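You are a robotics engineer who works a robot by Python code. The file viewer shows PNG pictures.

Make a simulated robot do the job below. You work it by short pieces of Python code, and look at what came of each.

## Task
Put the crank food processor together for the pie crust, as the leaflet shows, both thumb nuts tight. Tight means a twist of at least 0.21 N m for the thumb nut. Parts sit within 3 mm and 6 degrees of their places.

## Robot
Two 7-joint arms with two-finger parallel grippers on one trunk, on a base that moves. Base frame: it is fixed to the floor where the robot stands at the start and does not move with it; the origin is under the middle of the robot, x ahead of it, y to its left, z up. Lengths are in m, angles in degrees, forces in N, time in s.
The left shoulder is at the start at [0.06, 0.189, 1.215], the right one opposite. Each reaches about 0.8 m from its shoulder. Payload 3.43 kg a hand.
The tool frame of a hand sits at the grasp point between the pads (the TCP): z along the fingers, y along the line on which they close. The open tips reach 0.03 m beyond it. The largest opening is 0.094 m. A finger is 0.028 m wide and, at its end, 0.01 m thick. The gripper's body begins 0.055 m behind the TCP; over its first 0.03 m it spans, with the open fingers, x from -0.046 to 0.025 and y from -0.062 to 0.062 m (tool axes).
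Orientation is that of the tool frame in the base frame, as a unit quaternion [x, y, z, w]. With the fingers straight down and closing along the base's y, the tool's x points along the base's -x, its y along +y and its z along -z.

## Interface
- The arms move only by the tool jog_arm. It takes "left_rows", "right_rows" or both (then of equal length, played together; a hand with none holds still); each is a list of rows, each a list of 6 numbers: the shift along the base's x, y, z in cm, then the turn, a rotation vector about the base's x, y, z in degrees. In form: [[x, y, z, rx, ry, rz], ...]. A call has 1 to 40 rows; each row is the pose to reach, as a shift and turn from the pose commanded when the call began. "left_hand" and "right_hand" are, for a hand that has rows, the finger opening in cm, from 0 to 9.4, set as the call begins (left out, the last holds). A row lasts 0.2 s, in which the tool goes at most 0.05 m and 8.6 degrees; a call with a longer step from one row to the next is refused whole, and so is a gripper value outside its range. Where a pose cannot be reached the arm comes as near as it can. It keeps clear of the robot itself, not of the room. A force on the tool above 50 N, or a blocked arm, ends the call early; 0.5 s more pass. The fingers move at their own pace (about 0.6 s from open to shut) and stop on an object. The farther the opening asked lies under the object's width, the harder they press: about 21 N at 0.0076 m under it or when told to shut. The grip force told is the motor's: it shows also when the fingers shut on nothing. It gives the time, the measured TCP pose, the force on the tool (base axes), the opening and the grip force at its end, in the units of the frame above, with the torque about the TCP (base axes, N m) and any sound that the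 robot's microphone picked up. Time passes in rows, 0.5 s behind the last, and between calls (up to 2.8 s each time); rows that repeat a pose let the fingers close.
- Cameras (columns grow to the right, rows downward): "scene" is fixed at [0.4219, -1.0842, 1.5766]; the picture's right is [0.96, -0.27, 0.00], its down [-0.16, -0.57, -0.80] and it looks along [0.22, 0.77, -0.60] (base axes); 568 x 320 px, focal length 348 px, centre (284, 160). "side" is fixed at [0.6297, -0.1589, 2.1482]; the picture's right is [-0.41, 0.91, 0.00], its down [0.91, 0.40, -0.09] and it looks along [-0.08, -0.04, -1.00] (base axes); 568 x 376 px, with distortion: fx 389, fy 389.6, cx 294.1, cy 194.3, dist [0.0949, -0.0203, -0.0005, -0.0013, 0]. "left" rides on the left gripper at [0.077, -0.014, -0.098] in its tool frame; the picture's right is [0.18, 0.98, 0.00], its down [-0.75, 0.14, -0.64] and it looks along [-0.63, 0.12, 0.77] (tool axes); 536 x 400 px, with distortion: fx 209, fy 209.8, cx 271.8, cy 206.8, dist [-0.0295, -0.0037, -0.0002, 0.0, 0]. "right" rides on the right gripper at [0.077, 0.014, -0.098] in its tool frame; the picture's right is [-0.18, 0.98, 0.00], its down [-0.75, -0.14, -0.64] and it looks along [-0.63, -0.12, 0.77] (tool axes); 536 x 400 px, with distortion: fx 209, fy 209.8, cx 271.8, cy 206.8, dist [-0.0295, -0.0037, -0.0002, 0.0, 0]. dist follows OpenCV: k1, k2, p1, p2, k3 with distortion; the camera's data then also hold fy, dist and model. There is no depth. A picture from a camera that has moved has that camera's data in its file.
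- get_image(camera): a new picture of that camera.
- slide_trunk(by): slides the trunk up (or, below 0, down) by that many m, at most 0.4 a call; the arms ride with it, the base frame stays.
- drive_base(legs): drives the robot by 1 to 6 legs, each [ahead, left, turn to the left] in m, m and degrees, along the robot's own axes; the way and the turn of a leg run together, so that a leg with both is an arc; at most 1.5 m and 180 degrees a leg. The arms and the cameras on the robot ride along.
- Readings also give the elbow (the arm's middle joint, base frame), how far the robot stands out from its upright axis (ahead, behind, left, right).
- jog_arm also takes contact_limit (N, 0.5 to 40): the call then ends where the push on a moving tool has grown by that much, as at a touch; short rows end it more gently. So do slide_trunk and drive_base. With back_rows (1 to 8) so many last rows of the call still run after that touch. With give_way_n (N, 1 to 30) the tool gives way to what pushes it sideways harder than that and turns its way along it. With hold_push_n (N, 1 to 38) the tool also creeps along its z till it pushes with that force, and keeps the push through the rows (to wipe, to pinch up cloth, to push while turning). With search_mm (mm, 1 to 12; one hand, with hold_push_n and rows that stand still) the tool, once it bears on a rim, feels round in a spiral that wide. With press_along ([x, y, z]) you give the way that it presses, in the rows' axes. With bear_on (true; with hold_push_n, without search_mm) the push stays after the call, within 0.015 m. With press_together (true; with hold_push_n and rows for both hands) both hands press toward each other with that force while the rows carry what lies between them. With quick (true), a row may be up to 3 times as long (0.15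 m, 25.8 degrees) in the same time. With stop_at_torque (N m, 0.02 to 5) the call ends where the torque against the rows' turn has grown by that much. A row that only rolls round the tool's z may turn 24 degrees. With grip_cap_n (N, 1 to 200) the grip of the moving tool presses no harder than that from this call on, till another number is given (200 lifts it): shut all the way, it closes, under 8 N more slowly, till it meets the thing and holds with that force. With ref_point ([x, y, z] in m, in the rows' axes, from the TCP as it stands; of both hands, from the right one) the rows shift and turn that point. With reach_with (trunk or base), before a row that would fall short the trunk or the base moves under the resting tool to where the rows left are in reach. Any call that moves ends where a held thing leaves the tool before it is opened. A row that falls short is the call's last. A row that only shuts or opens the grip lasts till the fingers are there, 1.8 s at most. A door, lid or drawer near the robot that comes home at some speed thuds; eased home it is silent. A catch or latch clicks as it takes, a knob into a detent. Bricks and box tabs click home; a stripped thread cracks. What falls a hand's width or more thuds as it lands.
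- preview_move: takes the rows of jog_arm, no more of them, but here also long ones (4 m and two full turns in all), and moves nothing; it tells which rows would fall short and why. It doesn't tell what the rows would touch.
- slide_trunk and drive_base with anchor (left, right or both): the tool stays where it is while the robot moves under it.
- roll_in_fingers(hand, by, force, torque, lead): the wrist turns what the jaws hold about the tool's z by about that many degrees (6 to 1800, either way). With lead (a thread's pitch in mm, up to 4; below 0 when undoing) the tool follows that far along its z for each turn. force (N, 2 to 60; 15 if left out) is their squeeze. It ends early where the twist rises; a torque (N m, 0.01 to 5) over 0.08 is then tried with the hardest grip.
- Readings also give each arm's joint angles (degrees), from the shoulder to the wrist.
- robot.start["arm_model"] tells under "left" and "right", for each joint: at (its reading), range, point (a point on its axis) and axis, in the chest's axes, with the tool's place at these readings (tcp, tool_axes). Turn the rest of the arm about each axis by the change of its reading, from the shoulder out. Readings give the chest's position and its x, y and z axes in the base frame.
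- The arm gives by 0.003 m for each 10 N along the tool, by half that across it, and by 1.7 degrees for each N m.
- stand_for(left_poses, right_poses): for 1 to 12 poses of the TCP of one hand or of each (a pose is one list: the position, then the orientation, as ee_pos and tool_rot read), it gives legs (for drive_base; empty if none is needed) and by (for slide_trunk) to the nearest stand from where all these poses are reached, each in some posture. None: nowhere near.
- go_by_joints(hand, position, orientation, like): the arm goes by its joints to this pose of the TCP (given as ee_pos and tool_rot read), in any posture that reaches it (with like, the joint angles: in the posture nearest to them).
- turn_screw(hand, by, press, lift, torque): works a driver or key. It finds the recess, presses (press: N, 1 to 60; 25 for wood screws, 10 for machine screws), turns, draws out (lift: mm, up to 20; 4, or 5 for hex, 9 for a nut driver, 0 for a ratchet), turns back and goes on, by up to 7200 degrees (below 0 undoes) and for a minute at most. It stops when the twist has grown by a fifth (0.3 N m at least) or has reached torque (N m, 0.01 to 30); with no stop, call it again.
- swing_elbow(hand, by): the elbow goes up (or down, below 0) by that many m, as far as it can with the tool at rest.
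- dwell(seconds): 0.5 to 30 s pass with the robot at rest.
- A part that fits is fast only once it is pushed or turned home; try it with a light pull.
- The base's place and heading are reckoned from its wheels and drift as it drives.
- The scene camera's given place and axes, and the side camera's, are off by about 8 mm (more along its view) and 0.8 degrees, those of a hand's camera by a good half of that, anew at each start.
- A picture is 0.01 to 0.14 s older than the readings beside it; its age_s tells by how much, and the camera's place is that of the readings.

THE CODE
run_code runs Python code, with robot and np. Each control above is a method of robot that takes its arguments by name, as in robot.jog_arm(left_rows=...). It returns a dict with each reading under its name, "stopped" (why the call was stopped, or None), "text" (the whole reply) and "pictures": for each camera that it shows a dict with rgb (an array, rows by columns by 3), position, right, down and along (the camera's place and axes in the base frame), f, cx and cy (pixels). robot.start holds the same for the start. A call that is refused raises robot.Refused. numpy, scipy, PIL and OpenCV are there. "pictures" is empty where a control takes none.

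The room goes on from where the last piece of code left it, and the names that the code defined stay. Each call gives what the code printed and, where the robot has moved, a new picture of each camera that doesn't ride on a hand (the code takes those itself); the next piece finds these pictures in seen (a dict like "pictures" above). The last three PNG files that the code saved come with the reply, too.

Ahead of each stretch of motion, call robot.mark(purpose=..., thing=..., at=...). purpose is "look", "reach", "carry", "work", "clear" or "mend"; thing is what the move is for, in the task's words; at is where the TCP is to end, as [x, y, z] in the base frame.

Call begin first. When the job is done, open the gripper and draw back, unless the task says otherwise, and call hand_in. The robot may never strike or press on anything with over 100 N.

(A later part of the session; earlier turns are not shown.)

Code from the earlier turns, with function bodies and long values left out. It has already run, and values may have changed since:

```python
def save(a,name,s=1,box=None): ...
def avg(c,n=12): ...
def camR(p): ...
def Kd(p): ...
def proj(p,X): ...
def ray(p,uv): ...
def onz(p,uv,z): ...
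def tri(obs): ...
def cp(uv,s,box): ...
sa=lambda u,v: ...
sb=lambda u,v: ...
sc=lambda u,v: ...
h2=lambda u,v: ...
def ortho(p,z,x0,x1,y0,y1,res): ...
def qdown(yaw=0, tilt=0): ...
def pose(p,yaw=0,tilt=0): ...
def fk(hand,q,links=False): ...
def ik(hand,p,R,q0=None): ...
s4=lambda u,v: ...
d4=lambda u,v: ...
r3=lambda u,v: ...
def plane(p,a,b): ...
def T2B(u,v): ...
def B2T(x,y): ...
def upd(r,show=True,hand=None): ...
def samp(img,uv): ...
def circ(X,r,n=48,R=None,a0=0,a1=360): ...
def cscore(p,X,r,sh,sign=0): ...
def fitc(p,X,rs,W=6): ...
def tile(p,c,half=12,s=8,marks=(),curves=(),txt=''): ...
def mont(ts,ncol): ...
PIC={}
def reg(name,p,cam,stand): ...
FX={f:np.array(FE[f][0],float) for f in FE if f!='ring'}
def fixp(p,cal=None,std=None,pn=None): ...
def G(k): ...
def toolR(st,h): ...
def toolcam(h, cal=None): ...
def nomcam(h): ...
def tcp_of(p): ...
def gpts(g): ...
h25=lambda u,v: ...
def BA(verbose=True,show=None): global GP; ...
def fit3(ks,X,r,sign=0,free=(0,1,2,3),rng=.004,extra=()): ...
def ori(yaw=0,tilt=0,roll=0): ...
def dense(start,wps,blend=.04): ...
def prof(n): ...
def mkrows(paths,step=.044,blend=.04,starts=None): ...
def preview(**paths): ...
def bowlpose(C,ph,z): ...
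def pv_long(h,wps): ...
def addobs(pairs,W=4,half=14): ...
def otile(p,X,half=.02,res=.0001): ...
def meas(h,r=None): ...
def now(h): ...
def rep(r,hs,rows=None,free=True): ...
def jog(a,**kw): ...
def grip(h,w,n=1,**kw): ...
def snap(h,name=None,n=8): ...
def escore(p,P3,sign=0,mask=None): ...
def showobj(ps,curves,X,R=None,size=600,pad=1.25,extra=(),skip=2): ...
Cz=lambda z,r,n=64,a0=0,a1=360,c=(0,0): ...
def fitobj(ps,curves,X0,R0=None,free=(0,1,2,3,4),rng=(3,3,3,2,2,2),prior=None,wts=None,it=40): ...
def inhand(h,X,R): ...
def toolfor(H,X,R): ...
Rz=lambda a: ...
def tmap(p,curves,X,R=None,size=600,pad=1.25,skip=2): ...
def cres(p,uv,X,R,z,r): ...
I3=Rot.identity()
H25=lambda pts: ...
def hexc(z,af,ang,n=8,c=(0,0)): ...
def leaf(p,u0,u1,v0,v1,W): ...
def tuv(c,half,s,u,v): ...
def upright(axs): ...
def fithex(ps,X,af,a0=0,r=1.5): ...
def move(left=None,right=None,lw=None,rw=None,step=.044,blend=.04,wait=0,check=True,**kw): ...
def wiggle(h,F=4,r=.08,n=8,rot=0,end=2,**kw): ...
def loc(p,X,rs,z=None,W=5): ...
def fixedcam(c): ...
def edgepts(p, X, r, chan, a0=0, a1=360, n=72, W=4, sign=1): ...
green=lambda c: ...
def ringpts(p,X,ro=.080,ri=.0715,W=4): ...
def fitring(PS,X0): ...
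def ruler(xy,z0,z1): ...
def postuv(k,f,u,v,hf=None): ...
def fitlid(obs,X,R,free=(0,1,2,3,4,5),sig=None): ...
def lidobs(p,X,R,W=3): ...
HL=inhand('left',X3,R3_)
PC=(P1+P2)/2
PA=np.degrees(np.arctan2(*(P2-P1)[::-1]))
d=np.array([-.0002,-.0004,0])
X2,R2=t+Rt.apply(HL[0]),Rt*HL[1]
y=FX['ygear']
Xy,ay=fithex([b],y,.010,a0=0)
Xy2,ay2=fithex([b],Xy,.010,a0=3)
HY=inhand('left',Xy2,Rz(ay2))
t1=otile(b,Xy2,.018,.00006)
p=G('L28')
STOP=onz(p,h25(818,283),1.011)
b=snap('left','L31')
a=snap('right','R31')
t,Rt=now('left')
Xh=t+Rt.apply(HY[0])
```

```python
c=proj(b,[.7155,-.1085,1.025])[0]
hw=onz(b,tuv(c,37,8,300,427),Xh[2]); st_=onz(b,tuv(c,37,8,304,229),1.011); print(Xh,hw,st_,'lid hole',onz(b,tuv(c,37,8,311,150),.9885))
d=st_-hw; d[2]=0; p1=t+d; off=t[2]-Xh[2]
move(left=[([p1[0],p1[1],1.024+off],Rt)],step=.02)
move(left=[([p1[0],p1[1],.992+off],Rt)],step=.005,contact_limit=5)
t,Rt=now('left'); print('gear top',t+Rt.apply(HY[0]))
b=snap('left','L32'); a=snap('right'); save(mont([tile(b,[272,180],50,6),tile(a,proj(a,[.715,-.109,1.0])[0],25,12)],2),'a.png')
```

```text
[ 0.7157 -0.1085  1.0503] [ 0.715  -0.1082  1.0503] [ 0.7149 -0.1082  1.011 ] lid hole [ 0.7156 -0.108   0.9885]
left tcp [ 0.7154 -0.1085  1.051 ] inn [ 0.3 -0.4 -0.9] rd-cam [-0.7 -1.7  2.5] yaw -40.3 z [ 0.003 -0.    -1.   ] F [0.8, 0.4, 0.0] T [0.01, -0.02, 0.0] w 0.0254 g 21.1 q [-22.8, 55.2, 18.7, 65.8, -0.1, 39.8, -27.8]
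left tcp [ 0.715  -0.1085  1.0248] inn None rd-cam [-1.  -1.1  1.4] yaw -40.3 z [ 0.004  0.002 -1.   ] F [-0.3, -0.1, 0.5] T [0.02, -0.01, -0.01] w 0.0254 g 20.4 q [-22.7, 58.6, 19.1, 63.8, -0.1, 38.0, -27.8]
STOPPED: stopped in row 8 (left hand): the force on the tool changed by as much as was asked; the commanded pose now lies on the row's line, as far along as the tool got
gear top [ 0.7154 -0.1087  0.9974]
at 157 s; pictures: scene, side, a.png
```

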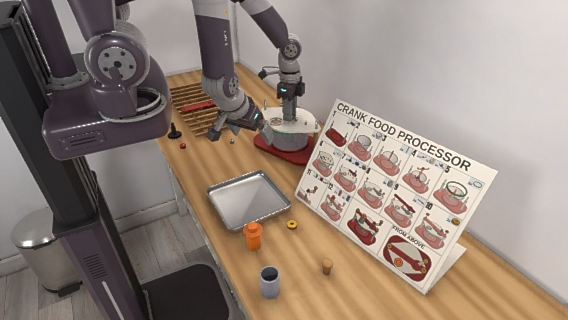

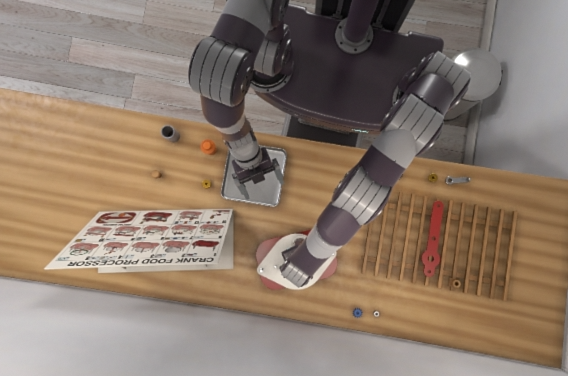

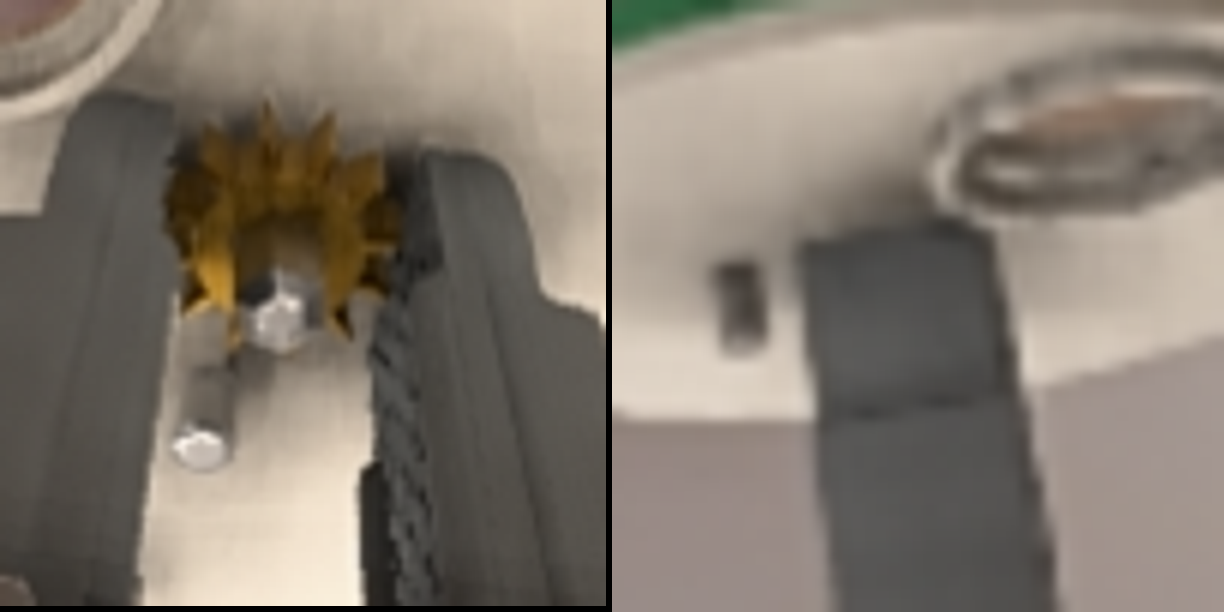

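```python
def tgrasp(C,zlow,yaw,tilt,xo=.007,tip=.033):
    # TCP pose so that the part's centre C lies xo toward the camera and the lowest finger corner is at zlow
    R=ori(yaw,tilt); M=R.as_matrix(); f=np.array([np.cos(np.radians(yaw)),np.sin(np.radians(yaw)),0])
    cor=M@np.array([.014,0,tip]); z=zlow-cor[2]
    zt=(C[2]-z-M[2,0]*xo)/M[2,2]; return np.r_[(np.array(C)-M@np.array([xo,0,zt]))[:2],z],R
t,Rt=now('left'); bl=FX['blue']
gp,gR=tgrasp([bl[0],bl[1],.883],.8795,14,11); print(gp)
pv_long('left',[([t[0],t[1],1.085],Rt),([.75,.04,1.08],ori(0,8)),(gp+[-.008,0,.10],gR),(gp,gR)])
robot.mark(purpose='clear',thing='yellow gear',at=[float(t[0]),float(t[1]),1.08])
move(left=[([t[0],t[1],1.075],Rt)],lw=3.1,wait=1,step=.035)
b=snap('left','L33')
robot.mark(purpose='reach',thing='blue gear',at=list(map(float,gp)))
move(left=[([.745,.04,1.08],ori(-5,8)),(gp+[-.008,0,.09],gR),(gp+[0,0,.03],gR)],lw=4.6,blend=.05)
p=b; b=snap('left','L34'); Xb=loc(b,bl,[(.0038,-1),(.0125,0)]); print(Xb)
save(mont([otile(b,Xb,.02,.00005),otile(p,[*PC,.9965],.02,.00005)],2),'a.png'); save(p,'b.png',2)
```

```text
[0.794  0.1353 0.9146]
left 26 every row is in reach
left tcp [ 0.7152 -0.1083  1.0751] inn [0.5 0.6 0.1] rd-cam [ 0.9 -1.1  0.8] yaw -40.3 z [ 0.004  0.001 -1.   ] F [0.5, -0.2, 0.2] T [0.02, 0.03, -0.01] w 0.0314 g 0.0 q [-22.6, 52.0, 18.4, 67.3, -0.1, 41.9, -27.9]
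left tcp [0.7941 0.1358 0.9447] inn [0.1 1.1 0.4] rd-cam [-0.7 -0.4  0.8] yaw 13.8 z [ 0.183  0.044 -0.982] F [-1.1, -0.3, -0.4] T [-0.01, -0.03, -0.01] w 0.0455 g 0.1 q [3.6, 87.1, 7.8, 36.1, 0.4, 38.1, -0.5]
[0.7931 0.1354 0.8867]
at 161 s; pictures: scene, side, a.png, b.png
```

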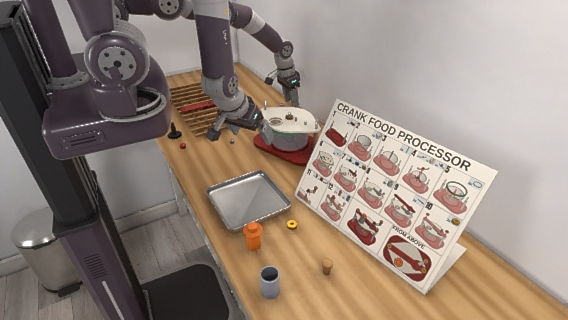

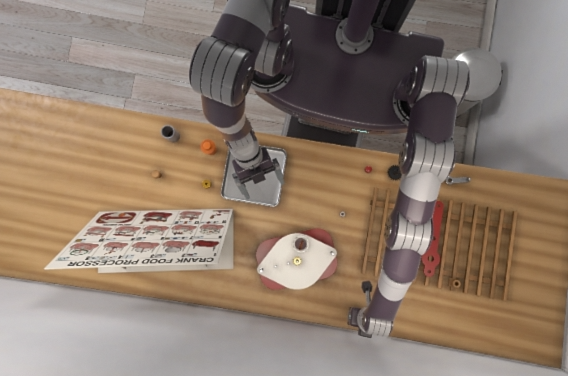

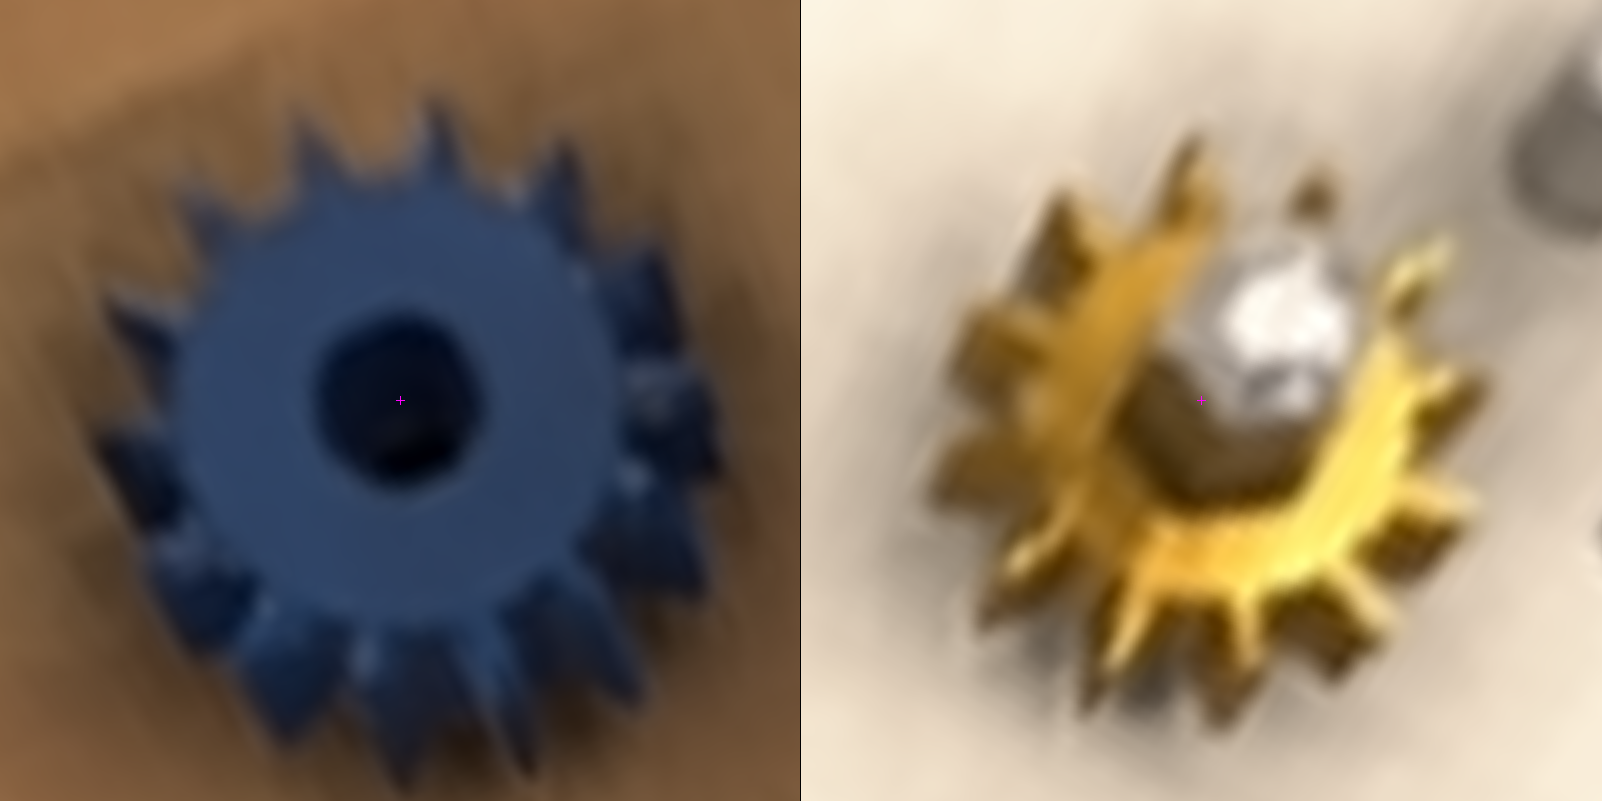

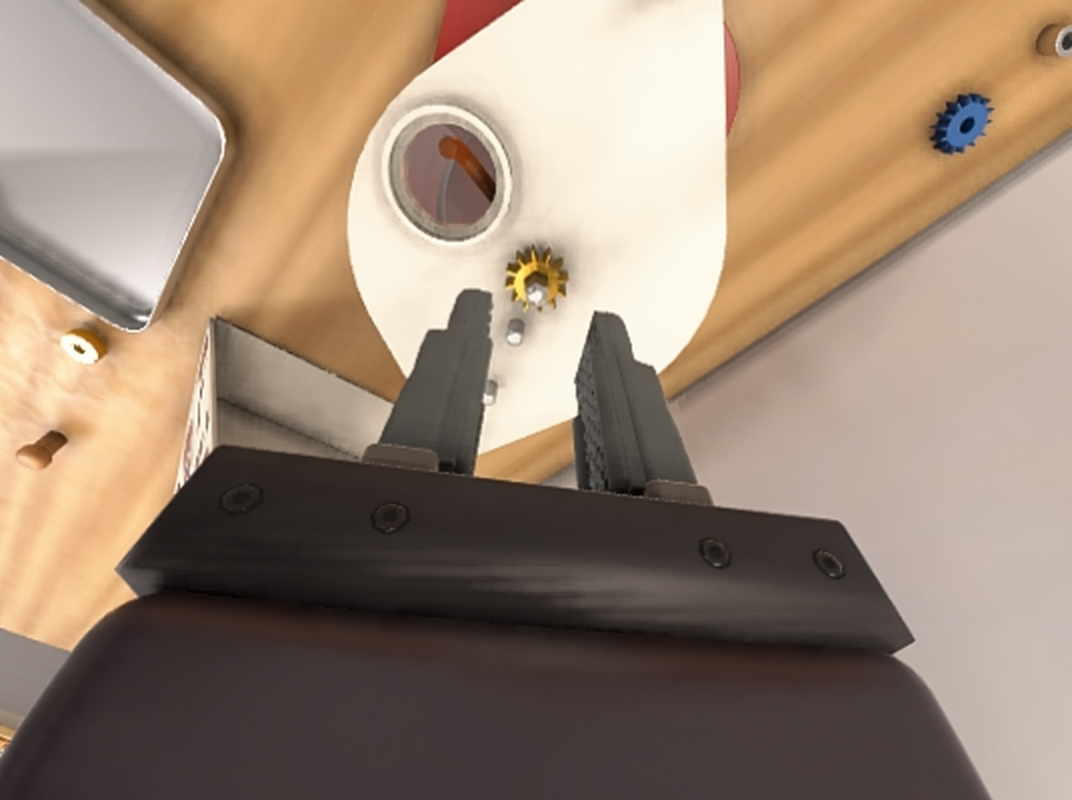

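```python
gp,gR=tgrasp([Xb[0],Xb[1],.883],.8795,19.4,11,xo=.006)
move(left=[(gp,gR)],step=.02)
grip('left',0)
b=snap('left','L35'); Xb2=loc(b,Xb,[(.0043,-1),(.0115,0)],W=3); print(Xb2); HBu=inhand('left',Xb2,I3)
t1=otile(b,Xb2,.02,.0000667)
ax=np.array([np.cos(np.radians(PA)),np.sin(np.radians(PA))]); PIN1=PC+ax*.026; PIN2=PC+ax*.064
p=G('L33'); print('pin1',PIN1,onz(p,h2(514,338),1.0003),onz(G('L28'),h25(868,322),1.0003),'pin2',PIN2,onz(G('L28'),h25(939,381),1.0003))
robot.mark(purpose='carry',thing='blue gear',at=[float(PIN1[0]),float(PIN1[1]),1.026])
t,Rt=now('left')
move(left=[toolfor(HBu,[Xb2[0]-.008,Xb2[1]-.005,.97],Rz(-3)),toolfor(HBu,[.755,0,1.055],Rz(-38)),toolfor(HBu,[*PIN1,1.055],Rz(-59.8)),toolfor(HBu,[*PIN1,1.04],Rz(-59.8))],blend=.05)
b=snap('left','L36'); a=snap('right','R32'); t,Rt=now('left'); Xh=t+Rt.apply(HBu[0])
save(mont([t1,tile(b,proj(b,[*PIN1,1.015])[0],37,8)],2),'a.png'); save(tile(a,proj(a,[*PIN1,1.015])[0],30,12),'b.png')
```

```text
left tcp [0.7929 0.1352 0.915 ] inn [-0.3 -0.4  1. ] rd-cam [-1.7 -0.9  0.4] yaw 19.5 z [ 0.18   0.063 -0.982] F [0.7, -1.3, 0.4] T [-0.03, 0.02, -0.01] w 0.0455 g 0.1 q [3.0, 94.9, 4.8, 30.4, -1.8, 38.9, 7.5]
left tcp [0.7927 0.1352 0.9152] inn [-0.5 -0.2  0.6] rd-cam [-1.7 -0.9  0.5] yaw 19.5 z [ 0.179  0.063 -0.982] F [0.05, -0.07, 0.44] T [0.02, 0.0, -0.01] w 0.0298 g 20.6 q [3.0, 95.0, 4.7, 30.3, -1.8, 39.0, 7.5]
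[0.7936 0.1353 0.8867]
pin1 [ 0.7315 -0.1289] [ 0.7308 -0.1301  1.0003] [ 0.7318 -0.1298  1.0003] pin2 [ 0.7542 -0.1594] [ 0.7547 -0.1599  1.0003]
left tcp [ 0.731  -0.1281  1.0683] inn [ 0.1  0.3 -0.5] rd-cam [-1.4 -0.5 -0.3] yaw -40.4 z [ 0.143 -0.123 -0.982] F [0.4, -0.3, 0.0] T [-0.01, 0.03, -0.05] w 0.0298 g 20.9 q [-22.4, 48.9, 23.9, 67.7, 10.4, 30.3, -37.0]
at 165 s; pictures: scene, side, a.png, b.png
```

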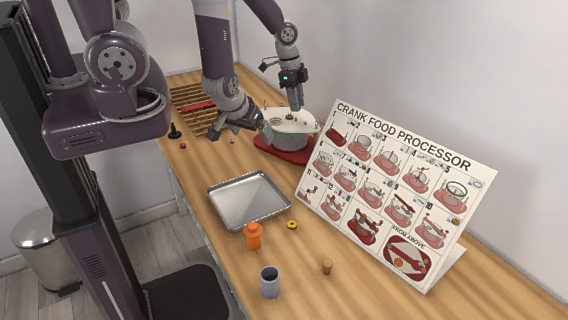

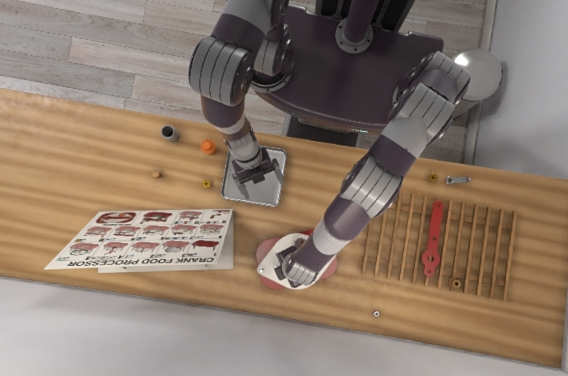

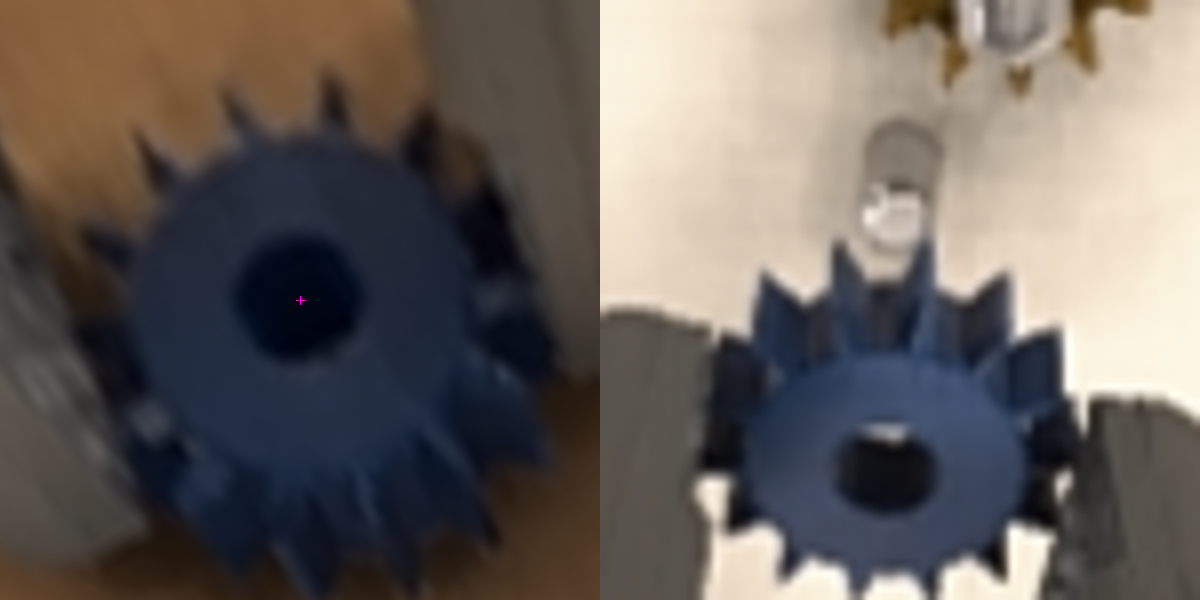

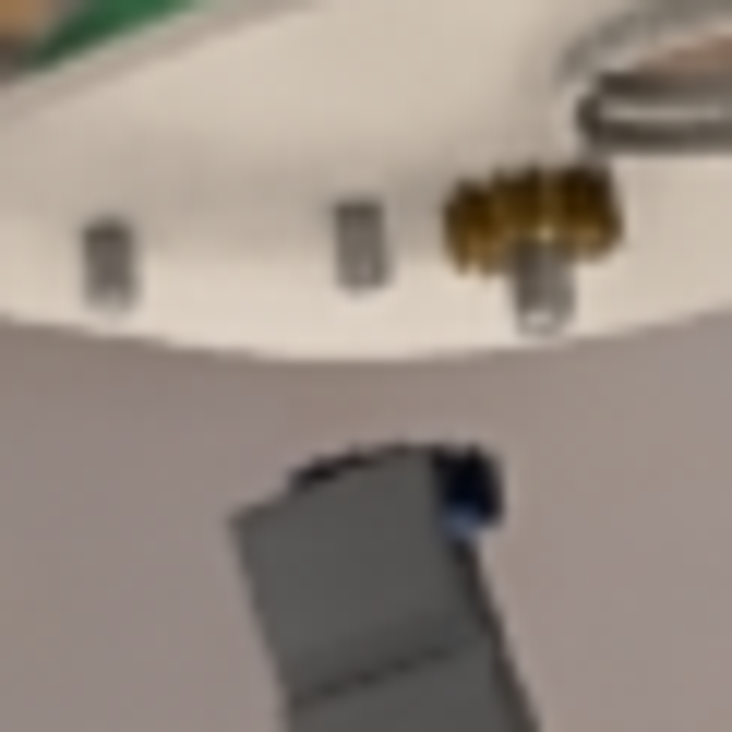

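```python
c=proj(b,[*PIN1,1.015])[0]; ca=proj(a,[*PIN1,1.015])[0]
hw=onz(b,tuv(c,37,8,286,469),Xh[2]); pt=onz(b,tuv(c,37,8,294,219),1.0003); print(Xh,hw,pt,'base',onz(b,tuv(c,37,8,304,148),.9885))
print('pin tri',tri([(b,tuv(c,37,8,294,219)),(a,tuv(ca,30,12,362,282))])); print('gear in right cam',(proj(a,hw-[0,0,.004])[0]-np.round(ca)+30.5)*12)
d=pt-hw; d[2]=0; p1=t+d; off=t[2]-Xh[2]
move(left=[([p1[0],p1[1],1.014+off],Rt)],step=.02)
move(left=[([p1[0],p1[1],.992+off],Rt)],step=.004,contact_limit=4)
t,Rt=now('left'); print('gear top',t+Rt.apply(HBu[0]))
b=snap('left','L37'); a=snap('right'); save(mont([tile(b,[272,165],50,7),tile(a,ca,30,12)],2),'a.png')
```

```text
[ 0.7315 -0.1288  1.0398] [ 0.7312 -0.1285  1.0398] [ 0.7317 -0.1298  1.0003] base [ 0.7312 -0.1289  0.9885]
pin tri (array([ 0.7309, -0.1293,  1.0023]), [array([-0. ,  0.2]), array([ 0.1, -0.1])])
gear in right cam [391.1264 499.7382]
left tcp [ 0.7317 -0.1293  1.0424] inn [ 0.2  0.4 -0.2] rd-cam [-0.2 -0.8  0.2] yaw -40.4 z [ 0.143 -0.124 -0.982] F [0.2, -0.2, 0.0] T [0.02, -0.03, 0.01] w 0.0298 g 20.6 q [-22.5, 52.7, 24.3, 65.4, 11.0, 28.3, -37.5]
left tcp [ 0.7315 -0.1297  1.0404] inn None rd-cam [-1.1  0.8  0.1] yaw -40.4 z [ 0.142 -0.124 -0.982] F [0.1, -0.6, 0.1] T [-0.02, -0.01, -0.03] w 0.0298 g 21.4 q [-22.5, 53.1, 24.2, 65.1, 11.0, 28.3, -37.5]
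STOPPED: stopped in row 3 (left hand): the force on the tool changed by as much as was asked; the commanded pose now lies on the row's line, as far along as the tool got
gear top [ 0.732  -0.1303  1.0119]
at 167 s; pictures: scene, side, a.png
```

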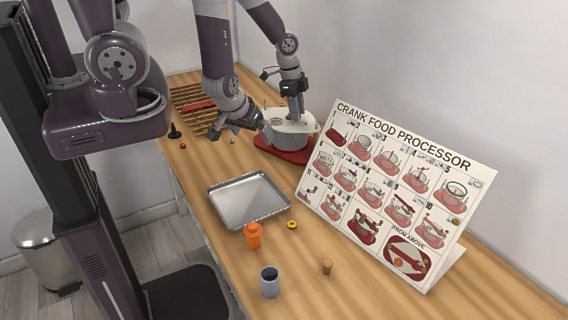

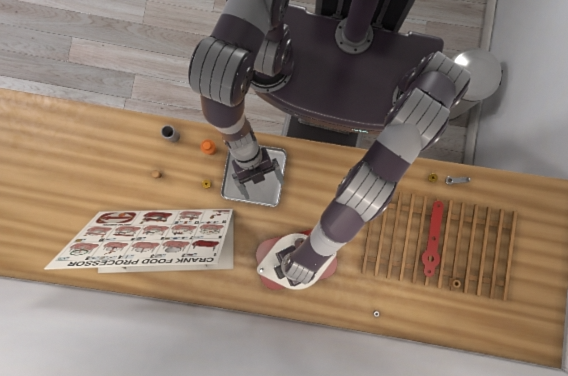

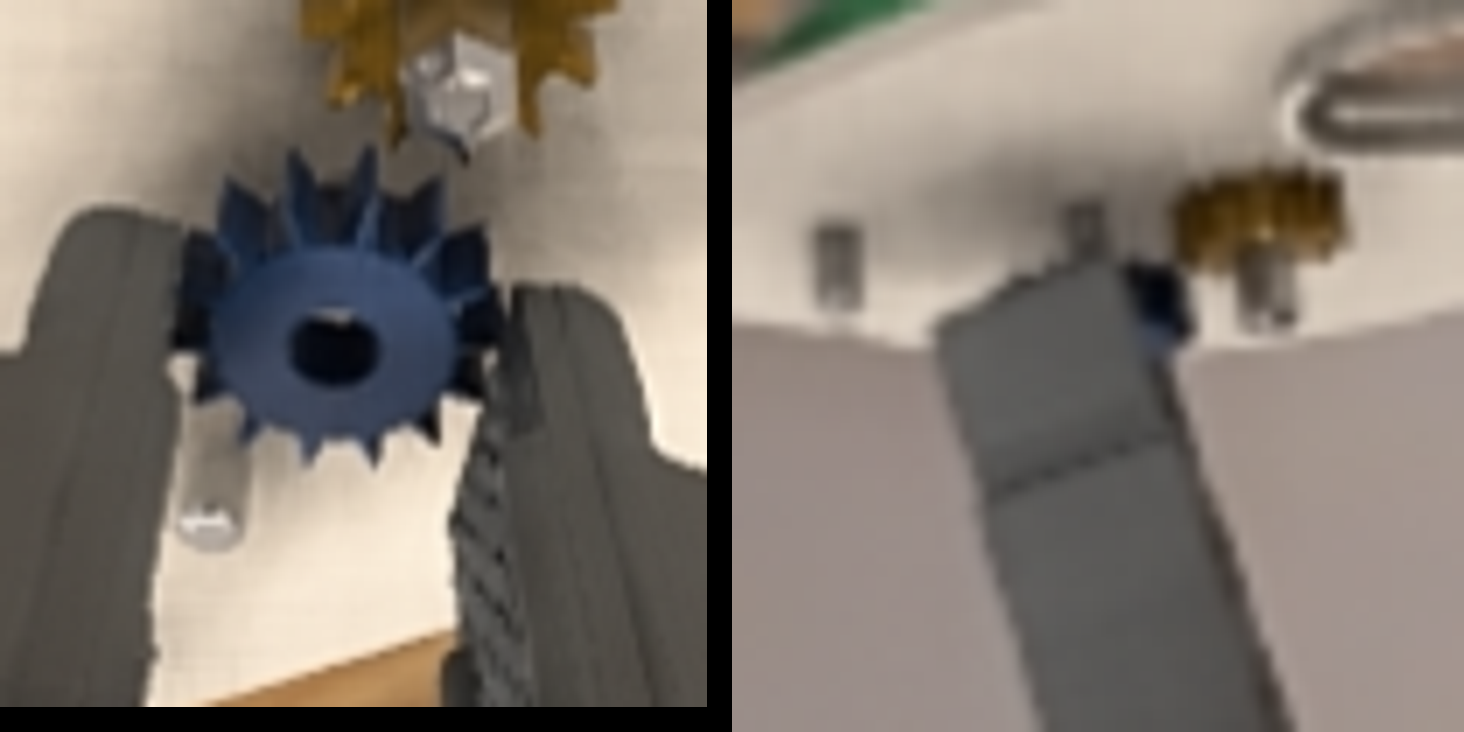

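```python
t,Rt=now('left'); p1=t+[-.0008,.0007,0]
move(left=[(p1,Rt),([p1[0],p1[1],.992+off],Rt)],step=.003,contact_limit=4,blend=.0005)
t,Rt=now('left'); print('gear top',t+Rt.apply(HBu[0]))
b=snap('left','L37'); a=snap('right'); save(mont([tile(b,[272,165],50,7),tile(a,ca,30,12)],2),'a.png')
```

```text
left tcp [ 0.7318 -0.1292  1.0273] inn None rd-cam [-0.3  0.3  0.6] yaw -40.5 z [ 0.141 -0.124 -0.982] F [-0.1, -0.6, 0.5] T [-0.03, -0.01, 0.02] w 0.0298 g 20.4 q [-22.5, 54.7, 24.5, 64.2, 11.3, 27.4, -37.9]
STOPPED: stopped in row 8 (left hand): the force on the tool changed by as much as was asked; the commanded pose now lies on the row's line, as far along as the tool got
gear top [ 0.7323 -0.1298  0.9988]
at 170 s; pictures: scene, side, a.png
```

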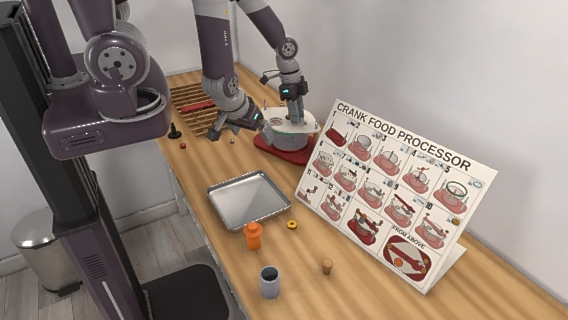

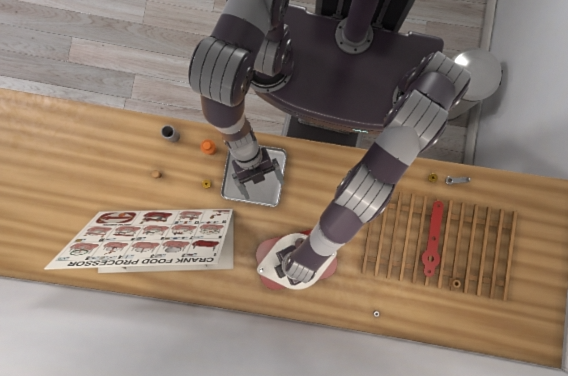

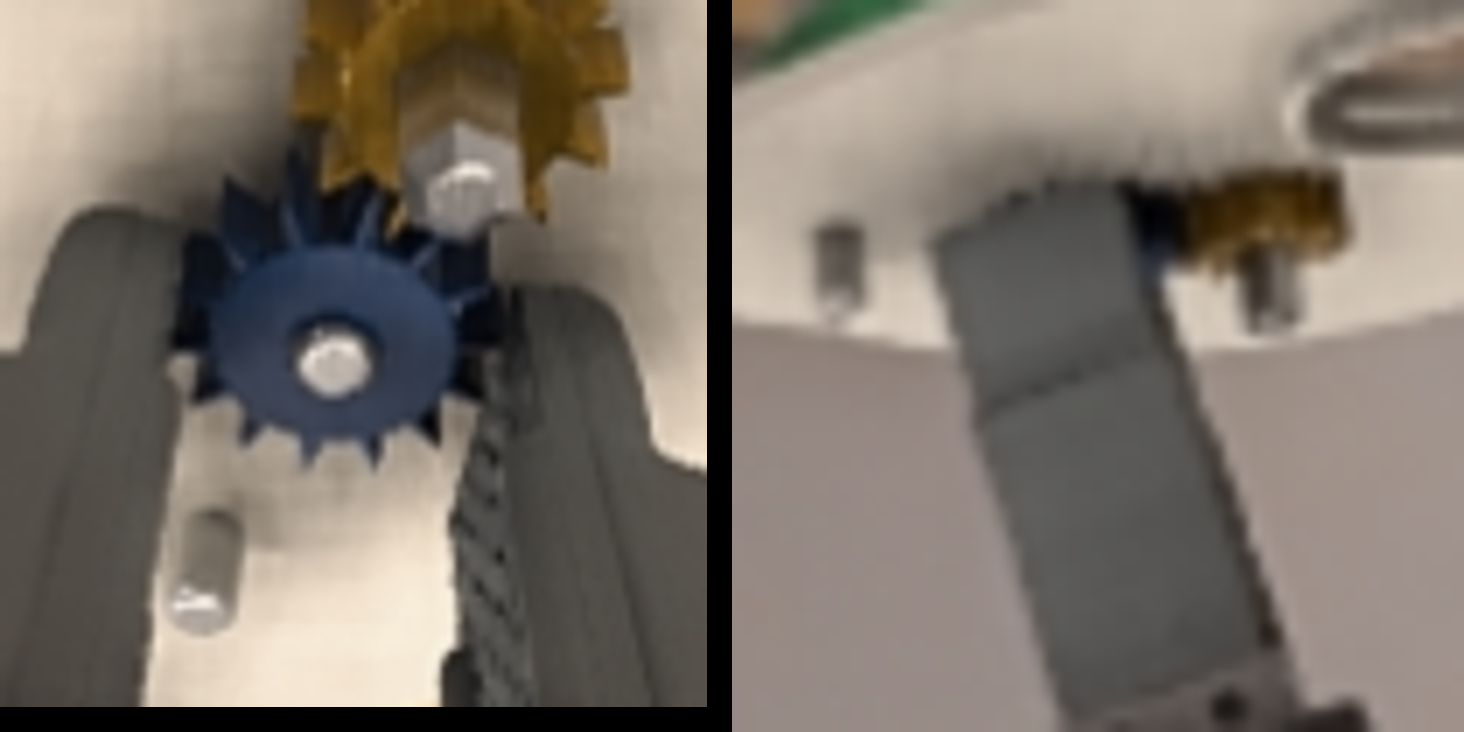

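```python
t,Rt=now('left')
robot.mark(purpose='clear',thing='blue gear',at=[float(t[0]),float(t[1]),1.08])
move(left=[([t[0],t[1],1.082],Rt)],lw=3.7,wait=1,step=.035)
b=snap('left','L38'); a=snap('right','R33')
r3c=lambda u,v:cp((u,v),8,(370,60)); l4c=lambda u,v:cp((u,v),4,(110,40))
top,e=tri([(G('L0'),l4c(803,205)),(G('R3'),r3c(1190,380)),(G('scene'),sc(224,512)),(G('R0'),cp((1187,229),3,(100,0)))]); print('hex top',top,e)
BG=top.copy()
BGC=[Cz(.886,.0215),Cz(.878,.025),Cz(.915,.009),Cz(top[2],.007)]
ts=showobj([G('R3'),G('L0'),G('scene')],BGC,np.r_[BG[:2],0],size=500)
save(mont(ts+[otile(b,[*PIN1,.997],.05,.0002),tile(a,ca,20,12)],3),'a.png')
for yaw in [-30,0,30,60]:
    print(yaw,end=' '); pv_long('left',[([.55,.05,1.09],ori(yaw/2-10)),([.41,.11,1.03],ori(yaw)),([BG[0],BG[1],.985],ori(yaw)),([BG[0],BG[1],.935],ori(yaw))])
for z in [1.05,1.08,1.10]: pv_long('left',[([.7547,-.1599,z],ori(-30))])
```

```text
left tcp [ 0.7314 -0.1293  1.0821] inn [-1.  -0.2  0.2] rd-cam [-1.  -1.   2.6] yaw -40.5 z [ 0.142 -0.123 -0.982] F [-0.9, -0.8, -0.2] T [-0.02, 0.01, 0.01] w 0.0367 g 0.0 q [-22.5, 47.1, 23.7, 68.4, 9.9, 31.5, -36.3]
hex top [0.3311 0.0744 0.9309] [array([-0.1, -0.3]), array([-0.4, -0.4]), array([-0.2,  0.2]), array([0.9, 0.9])]
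-30 left 29 left hand would fall short: row 27, 28, 29 (row 27: the arm would meet the robot's body; short by 0.018 m and 0.0 degrees; the last pose is in reach with the trunk moved by 0.05 m; with reach_with the robot looks for a place from which the rows are in reach)
0 left 29 left hand would fall short: row 27, 28, 29 (row 27: the arm would meet the robot's body; short by 0.018 m and 0.0 degrees; the last pose is in reach with the trunk moved by 0.05 m; with reach_with the robot looks for a place from which the rows are in reach)
30 left 29 left hand would fall short: row 27, 28, 29 (row 27: the arm would meet the robot's body; short by 0.018 m and 0.0 degrees; the last pose is in reach with the trunk moved by 0.05 m; with reach_with the robot looks for a place from which the rows are in reach)
60 left 37 left hand would fall short: row 34, 35, 36, 37 (row 34: the arm would meet the robot's body; short by 0.003 m and 0.0 degrees; the last pose is in reach with the trunk moved by 0.05 m; with reach_with the robot looks for a place from which the rows are in reach)
left 5 every row is in reach
left 5 every row is in reach
left 5 every row is in reach
at 171 s; pictures: scene, side, a.png
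```

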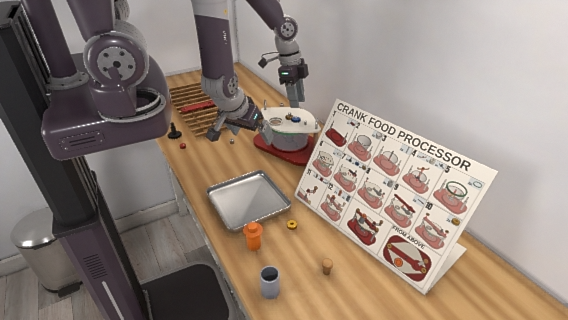

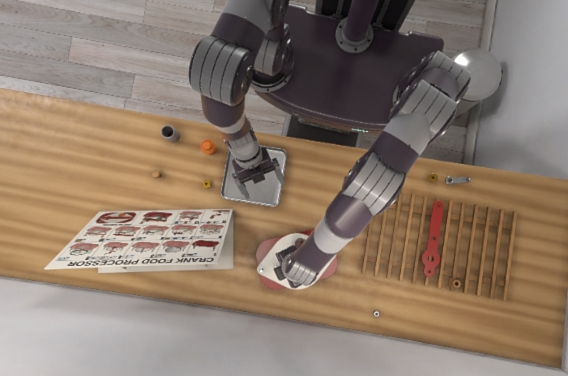

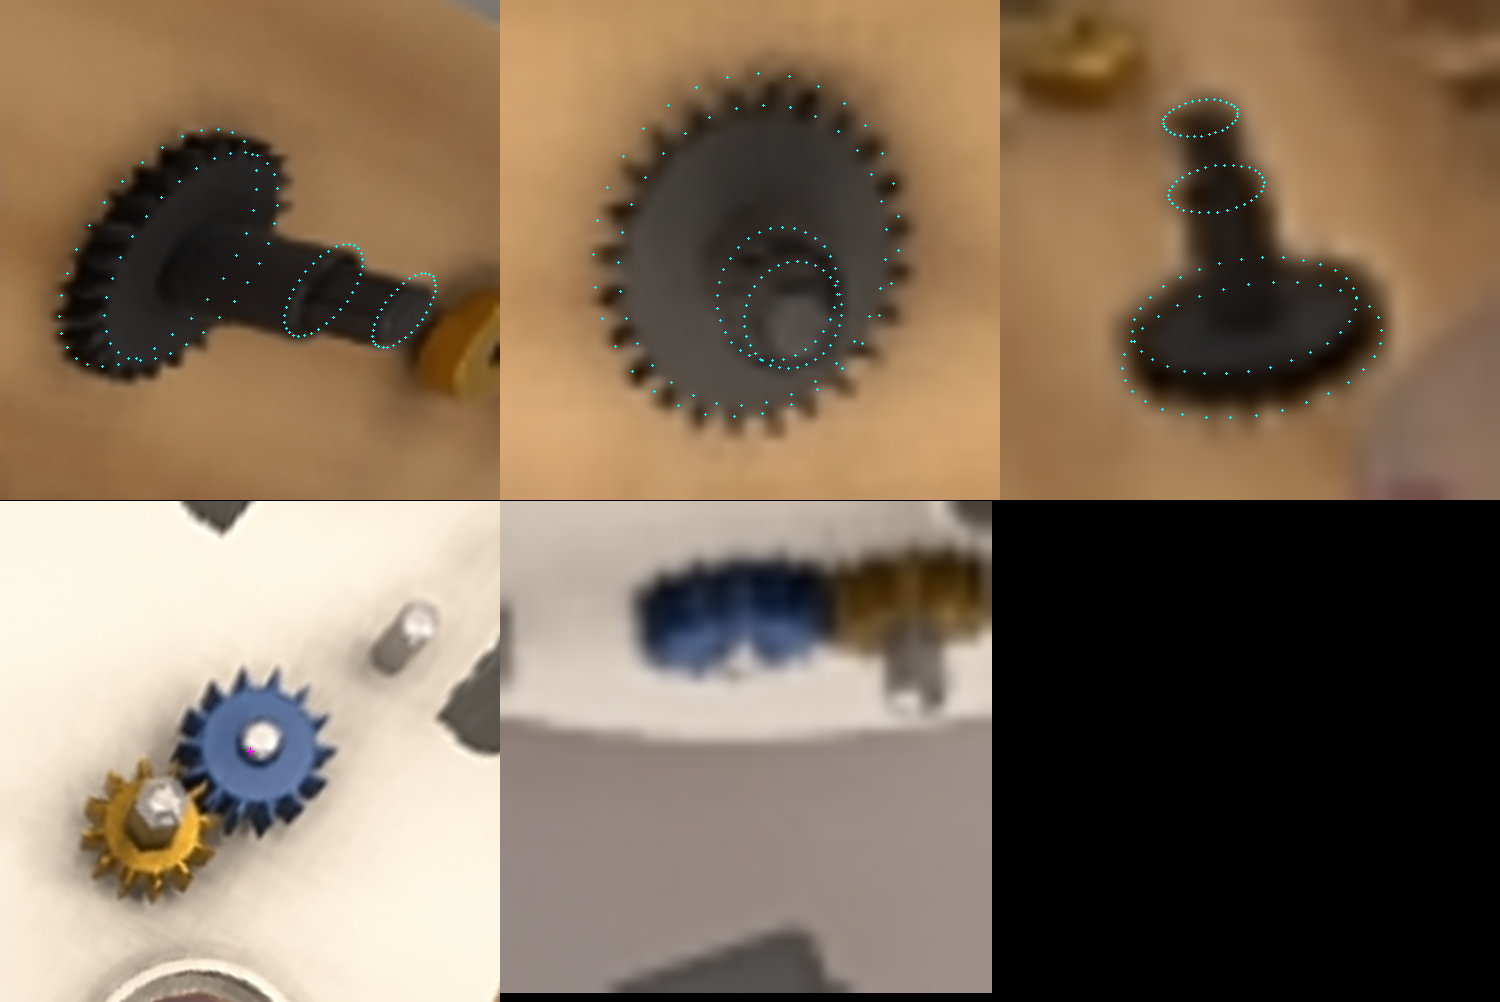

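```python
sd=fixedcam('side'); sc=fixedcam('scene')
save(sd,'a.png',2.5); save(sc,'b.png',2.5)
pl=snap('left','L39'); save(pl,'c.png',2)
print(list(PIC.keys()))
print(FX.keys())
```

```text
['side', 'scene', 'L0', 'R0', 'L1', 'R1', 'L2', 'R2', 'L3', 'R3', 'R4', 'R5', 'R6', 'R7', 'L4', 'R8', 'L5', 'side2', 'scene2', 'L6', 'R9', 'L7', 'R10', 'L8', 'R11', 'R12', 'R13', 'R14', 'R15', 'R16', 'L9', 'R17', 'L10', 'R18', 'R19', 'L11', 'R20', 'L12', 'L13', 'L14', 'L15', 'L16', 'L17', 'L18', 'R21', 'L19', 'R22', 'L20', 'R23', 'L21', 'R24', 'L22', 'R25', 'L23', 'L24', 'R26', 'L25', 'R27', 'L26', 'R28', 'L27', 'R29', 'L28', 'R30', 'L29', 'L30', 'L31', 'R31', 'L32', 'L33', 'L34', 'L35', 'L36', 'R32', 'L37', 'L38', 'R33', 'L39']
dict_keys(['boss', 'lh1', 'lh2', 'lhc', 'spA', 'wsp', 'blade', 'nutA', 'nutB', 'tube', 'brh', 'br1', 'br2', 'ygear', 'spB', 'blue', 'orange', 'shaft', 'boss2', 'p1s', 'p2s', 'p1t', 'p2t', 'brc'])
at 171 s; pictures: a.png, b.png, c.png
```

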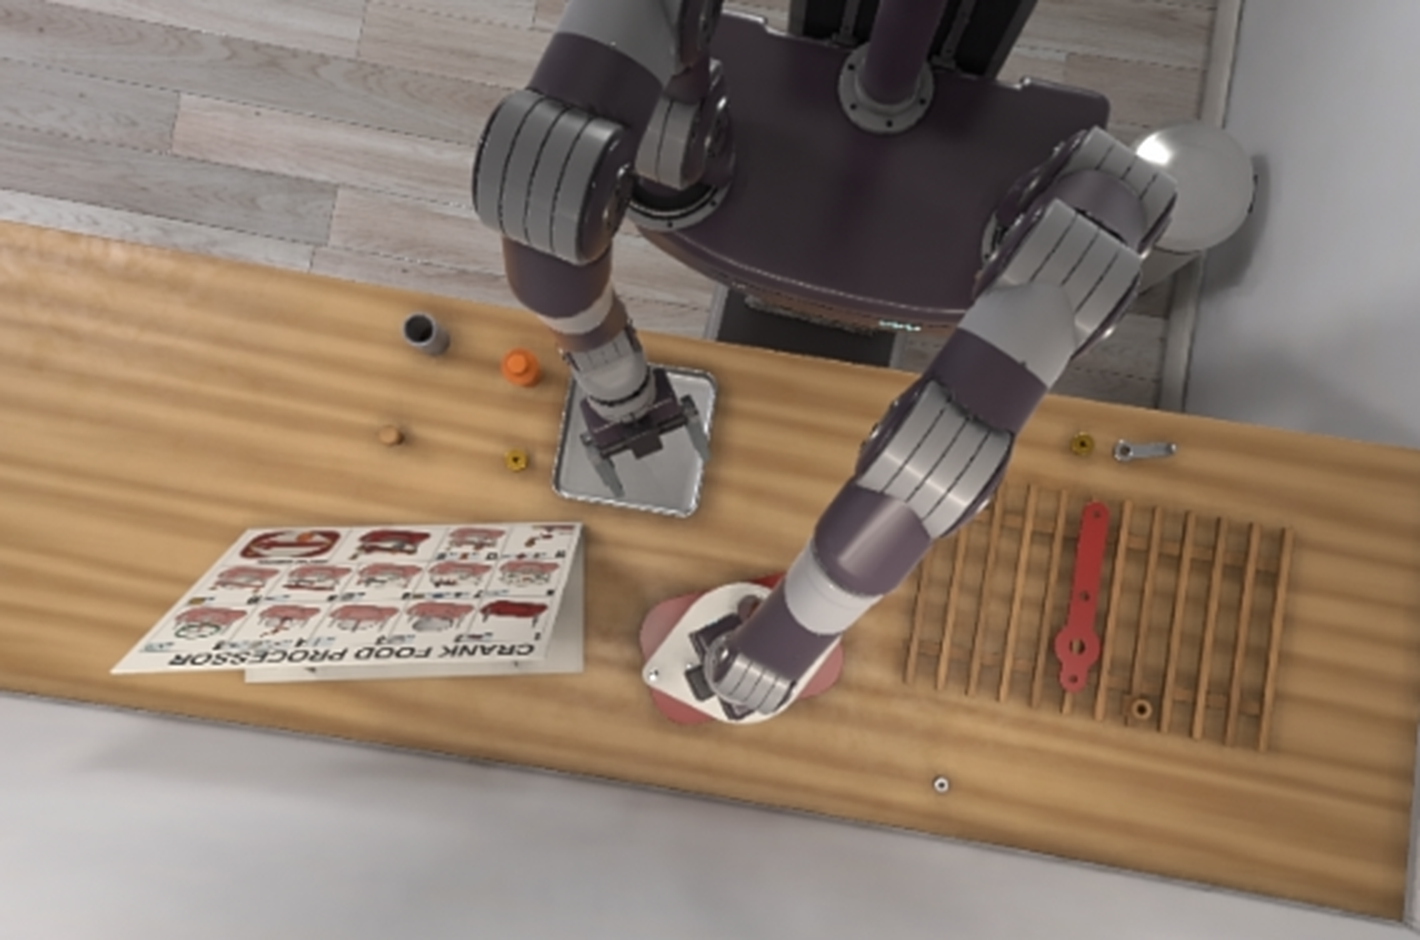

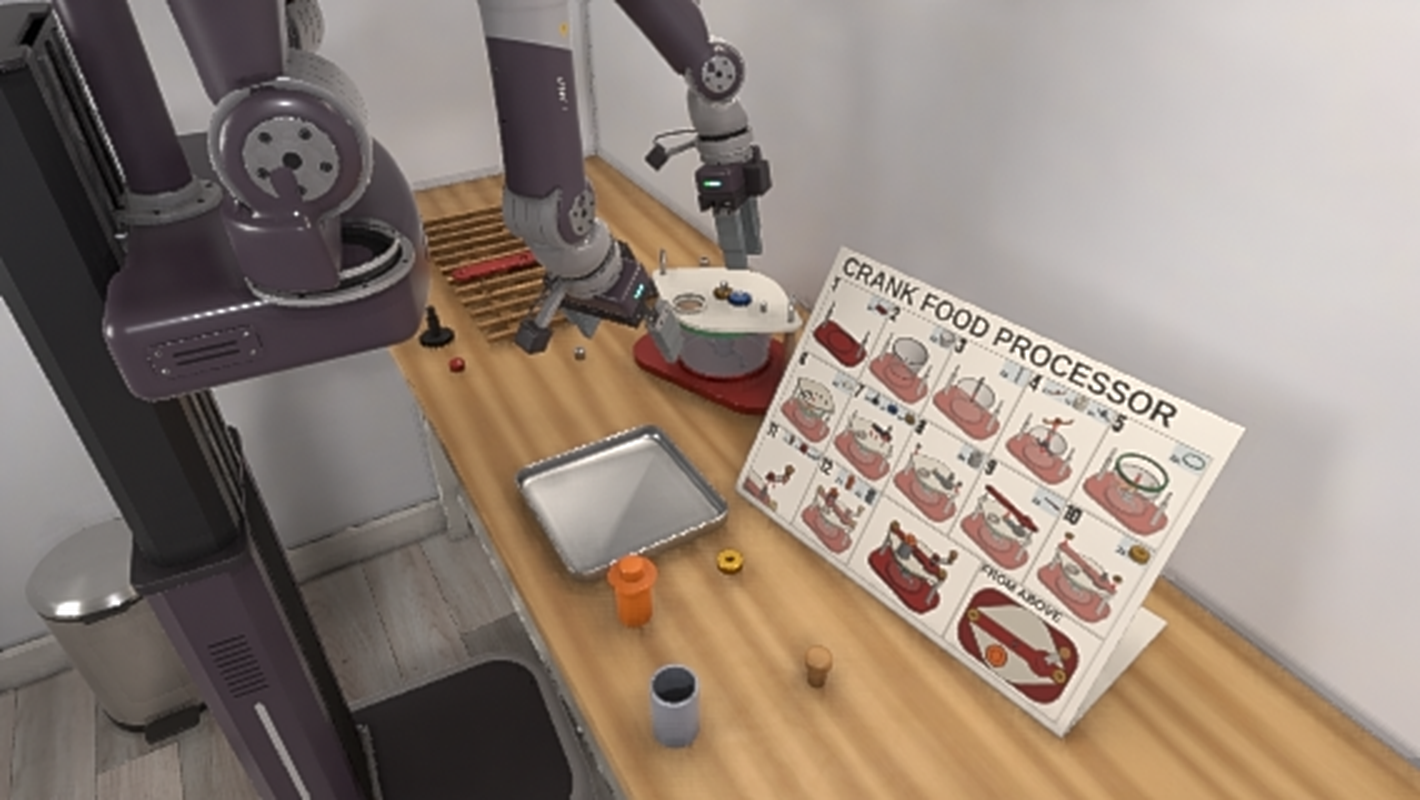

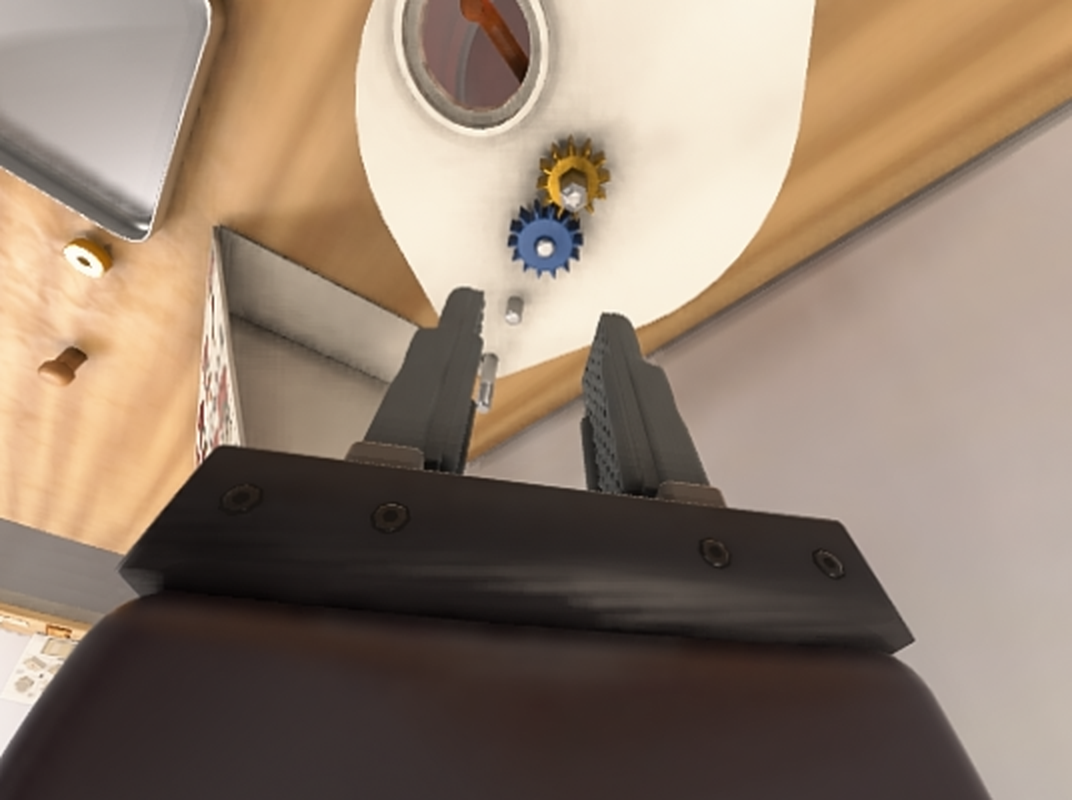

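```python
ts=[]
X=onz(sd,np.array([1140,708])/2.5,.895); print(X)
for k in PIC:
    p=G(k); 
    c=(X-p['position'])@camR(p).T
    if c[2]>0 and np.hypot(c[0],c[1])/c[2]<1.5:
        q=proj(p,X)[0]
        if 0<q[0]<536 and 0<q[1]<260: print(k,np.round(q),round(np.linalg.norm(c),3))
print('BG')
for k in PIC:
    p=G(k); X2=np.r_[BG[:2],.9]
    c=(X2-p['position'])@camR(p).T
    if c[2]>0 and np.hypot(c[0],c[1])/c[2]<1.5:
        q=proj(p,X2)[0]
        if 0<q[0]<536 and 0<q[1]<260: print(k,np.round(q),round(np.linalg.norm(c),3))
ts=[tile(sd,proj(sd,X)[0],20,12),tile(G('side'),proj(G('side'),X)[0],20,12),tile(sc,proj(sc,X2)[0],20,12),tile(G('side'),proj(G('side'),X2)[0],20,12)]
save(mont(ts,2),'a.png')
save(G('side'),'b.png',2.5)
```

```text
[0.5831 0.3784 0.895 ]
scene [229.  88.] 1.611
L0 [394. 223.] 0.611
L1 [374. 193.] 0.699
R1 [517. 149.] 0.908
L2 [431. 169.] 0.736
L3 [276. 115.] 0.275
R3 [455. 259.] 0.671
L4 [278. 132.] 0.208
L5 [277. 129.] 0.207
scene2 [229.  88.] 1.611
R20 [434. 185.] 0.789
L14 [155. 252.] 0.285
L17 [178. 232.] 0.292
R21 [434. 185.] 0.789
R22 [434. 185.] 0.789
R23 [434. 185.] 0.789
R24 [434. 185.] 0.789
R25 [434. 185.] 0.789
R26 [434. 185.] 0.789
R27 [434. 185.] 0.789
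R28 [434. 185.] 0.789
R29 [434. 185.] 0.789
R30 [434. 185.] 0.789
R31 [434. 185.] 0.789
R32 [434. 185.] 0.789
R33 [434. 185.] 0.789
BG
side [396. 171.] 1.307
scene [173. 130.] 1.333
L0 [307.  87.] 0.384
R0 [481.  73.] 0.532
L1 [299.  75.] 0.511
R1 [435.  64.] 0.635
L2 [414.   0.] 0.57
R3 [492. 100.] 0.386
side2 [396. 171.] 1.307
scene2 [173. 130.] 1.333
at 171 s; pictures: a.png, b.png
```

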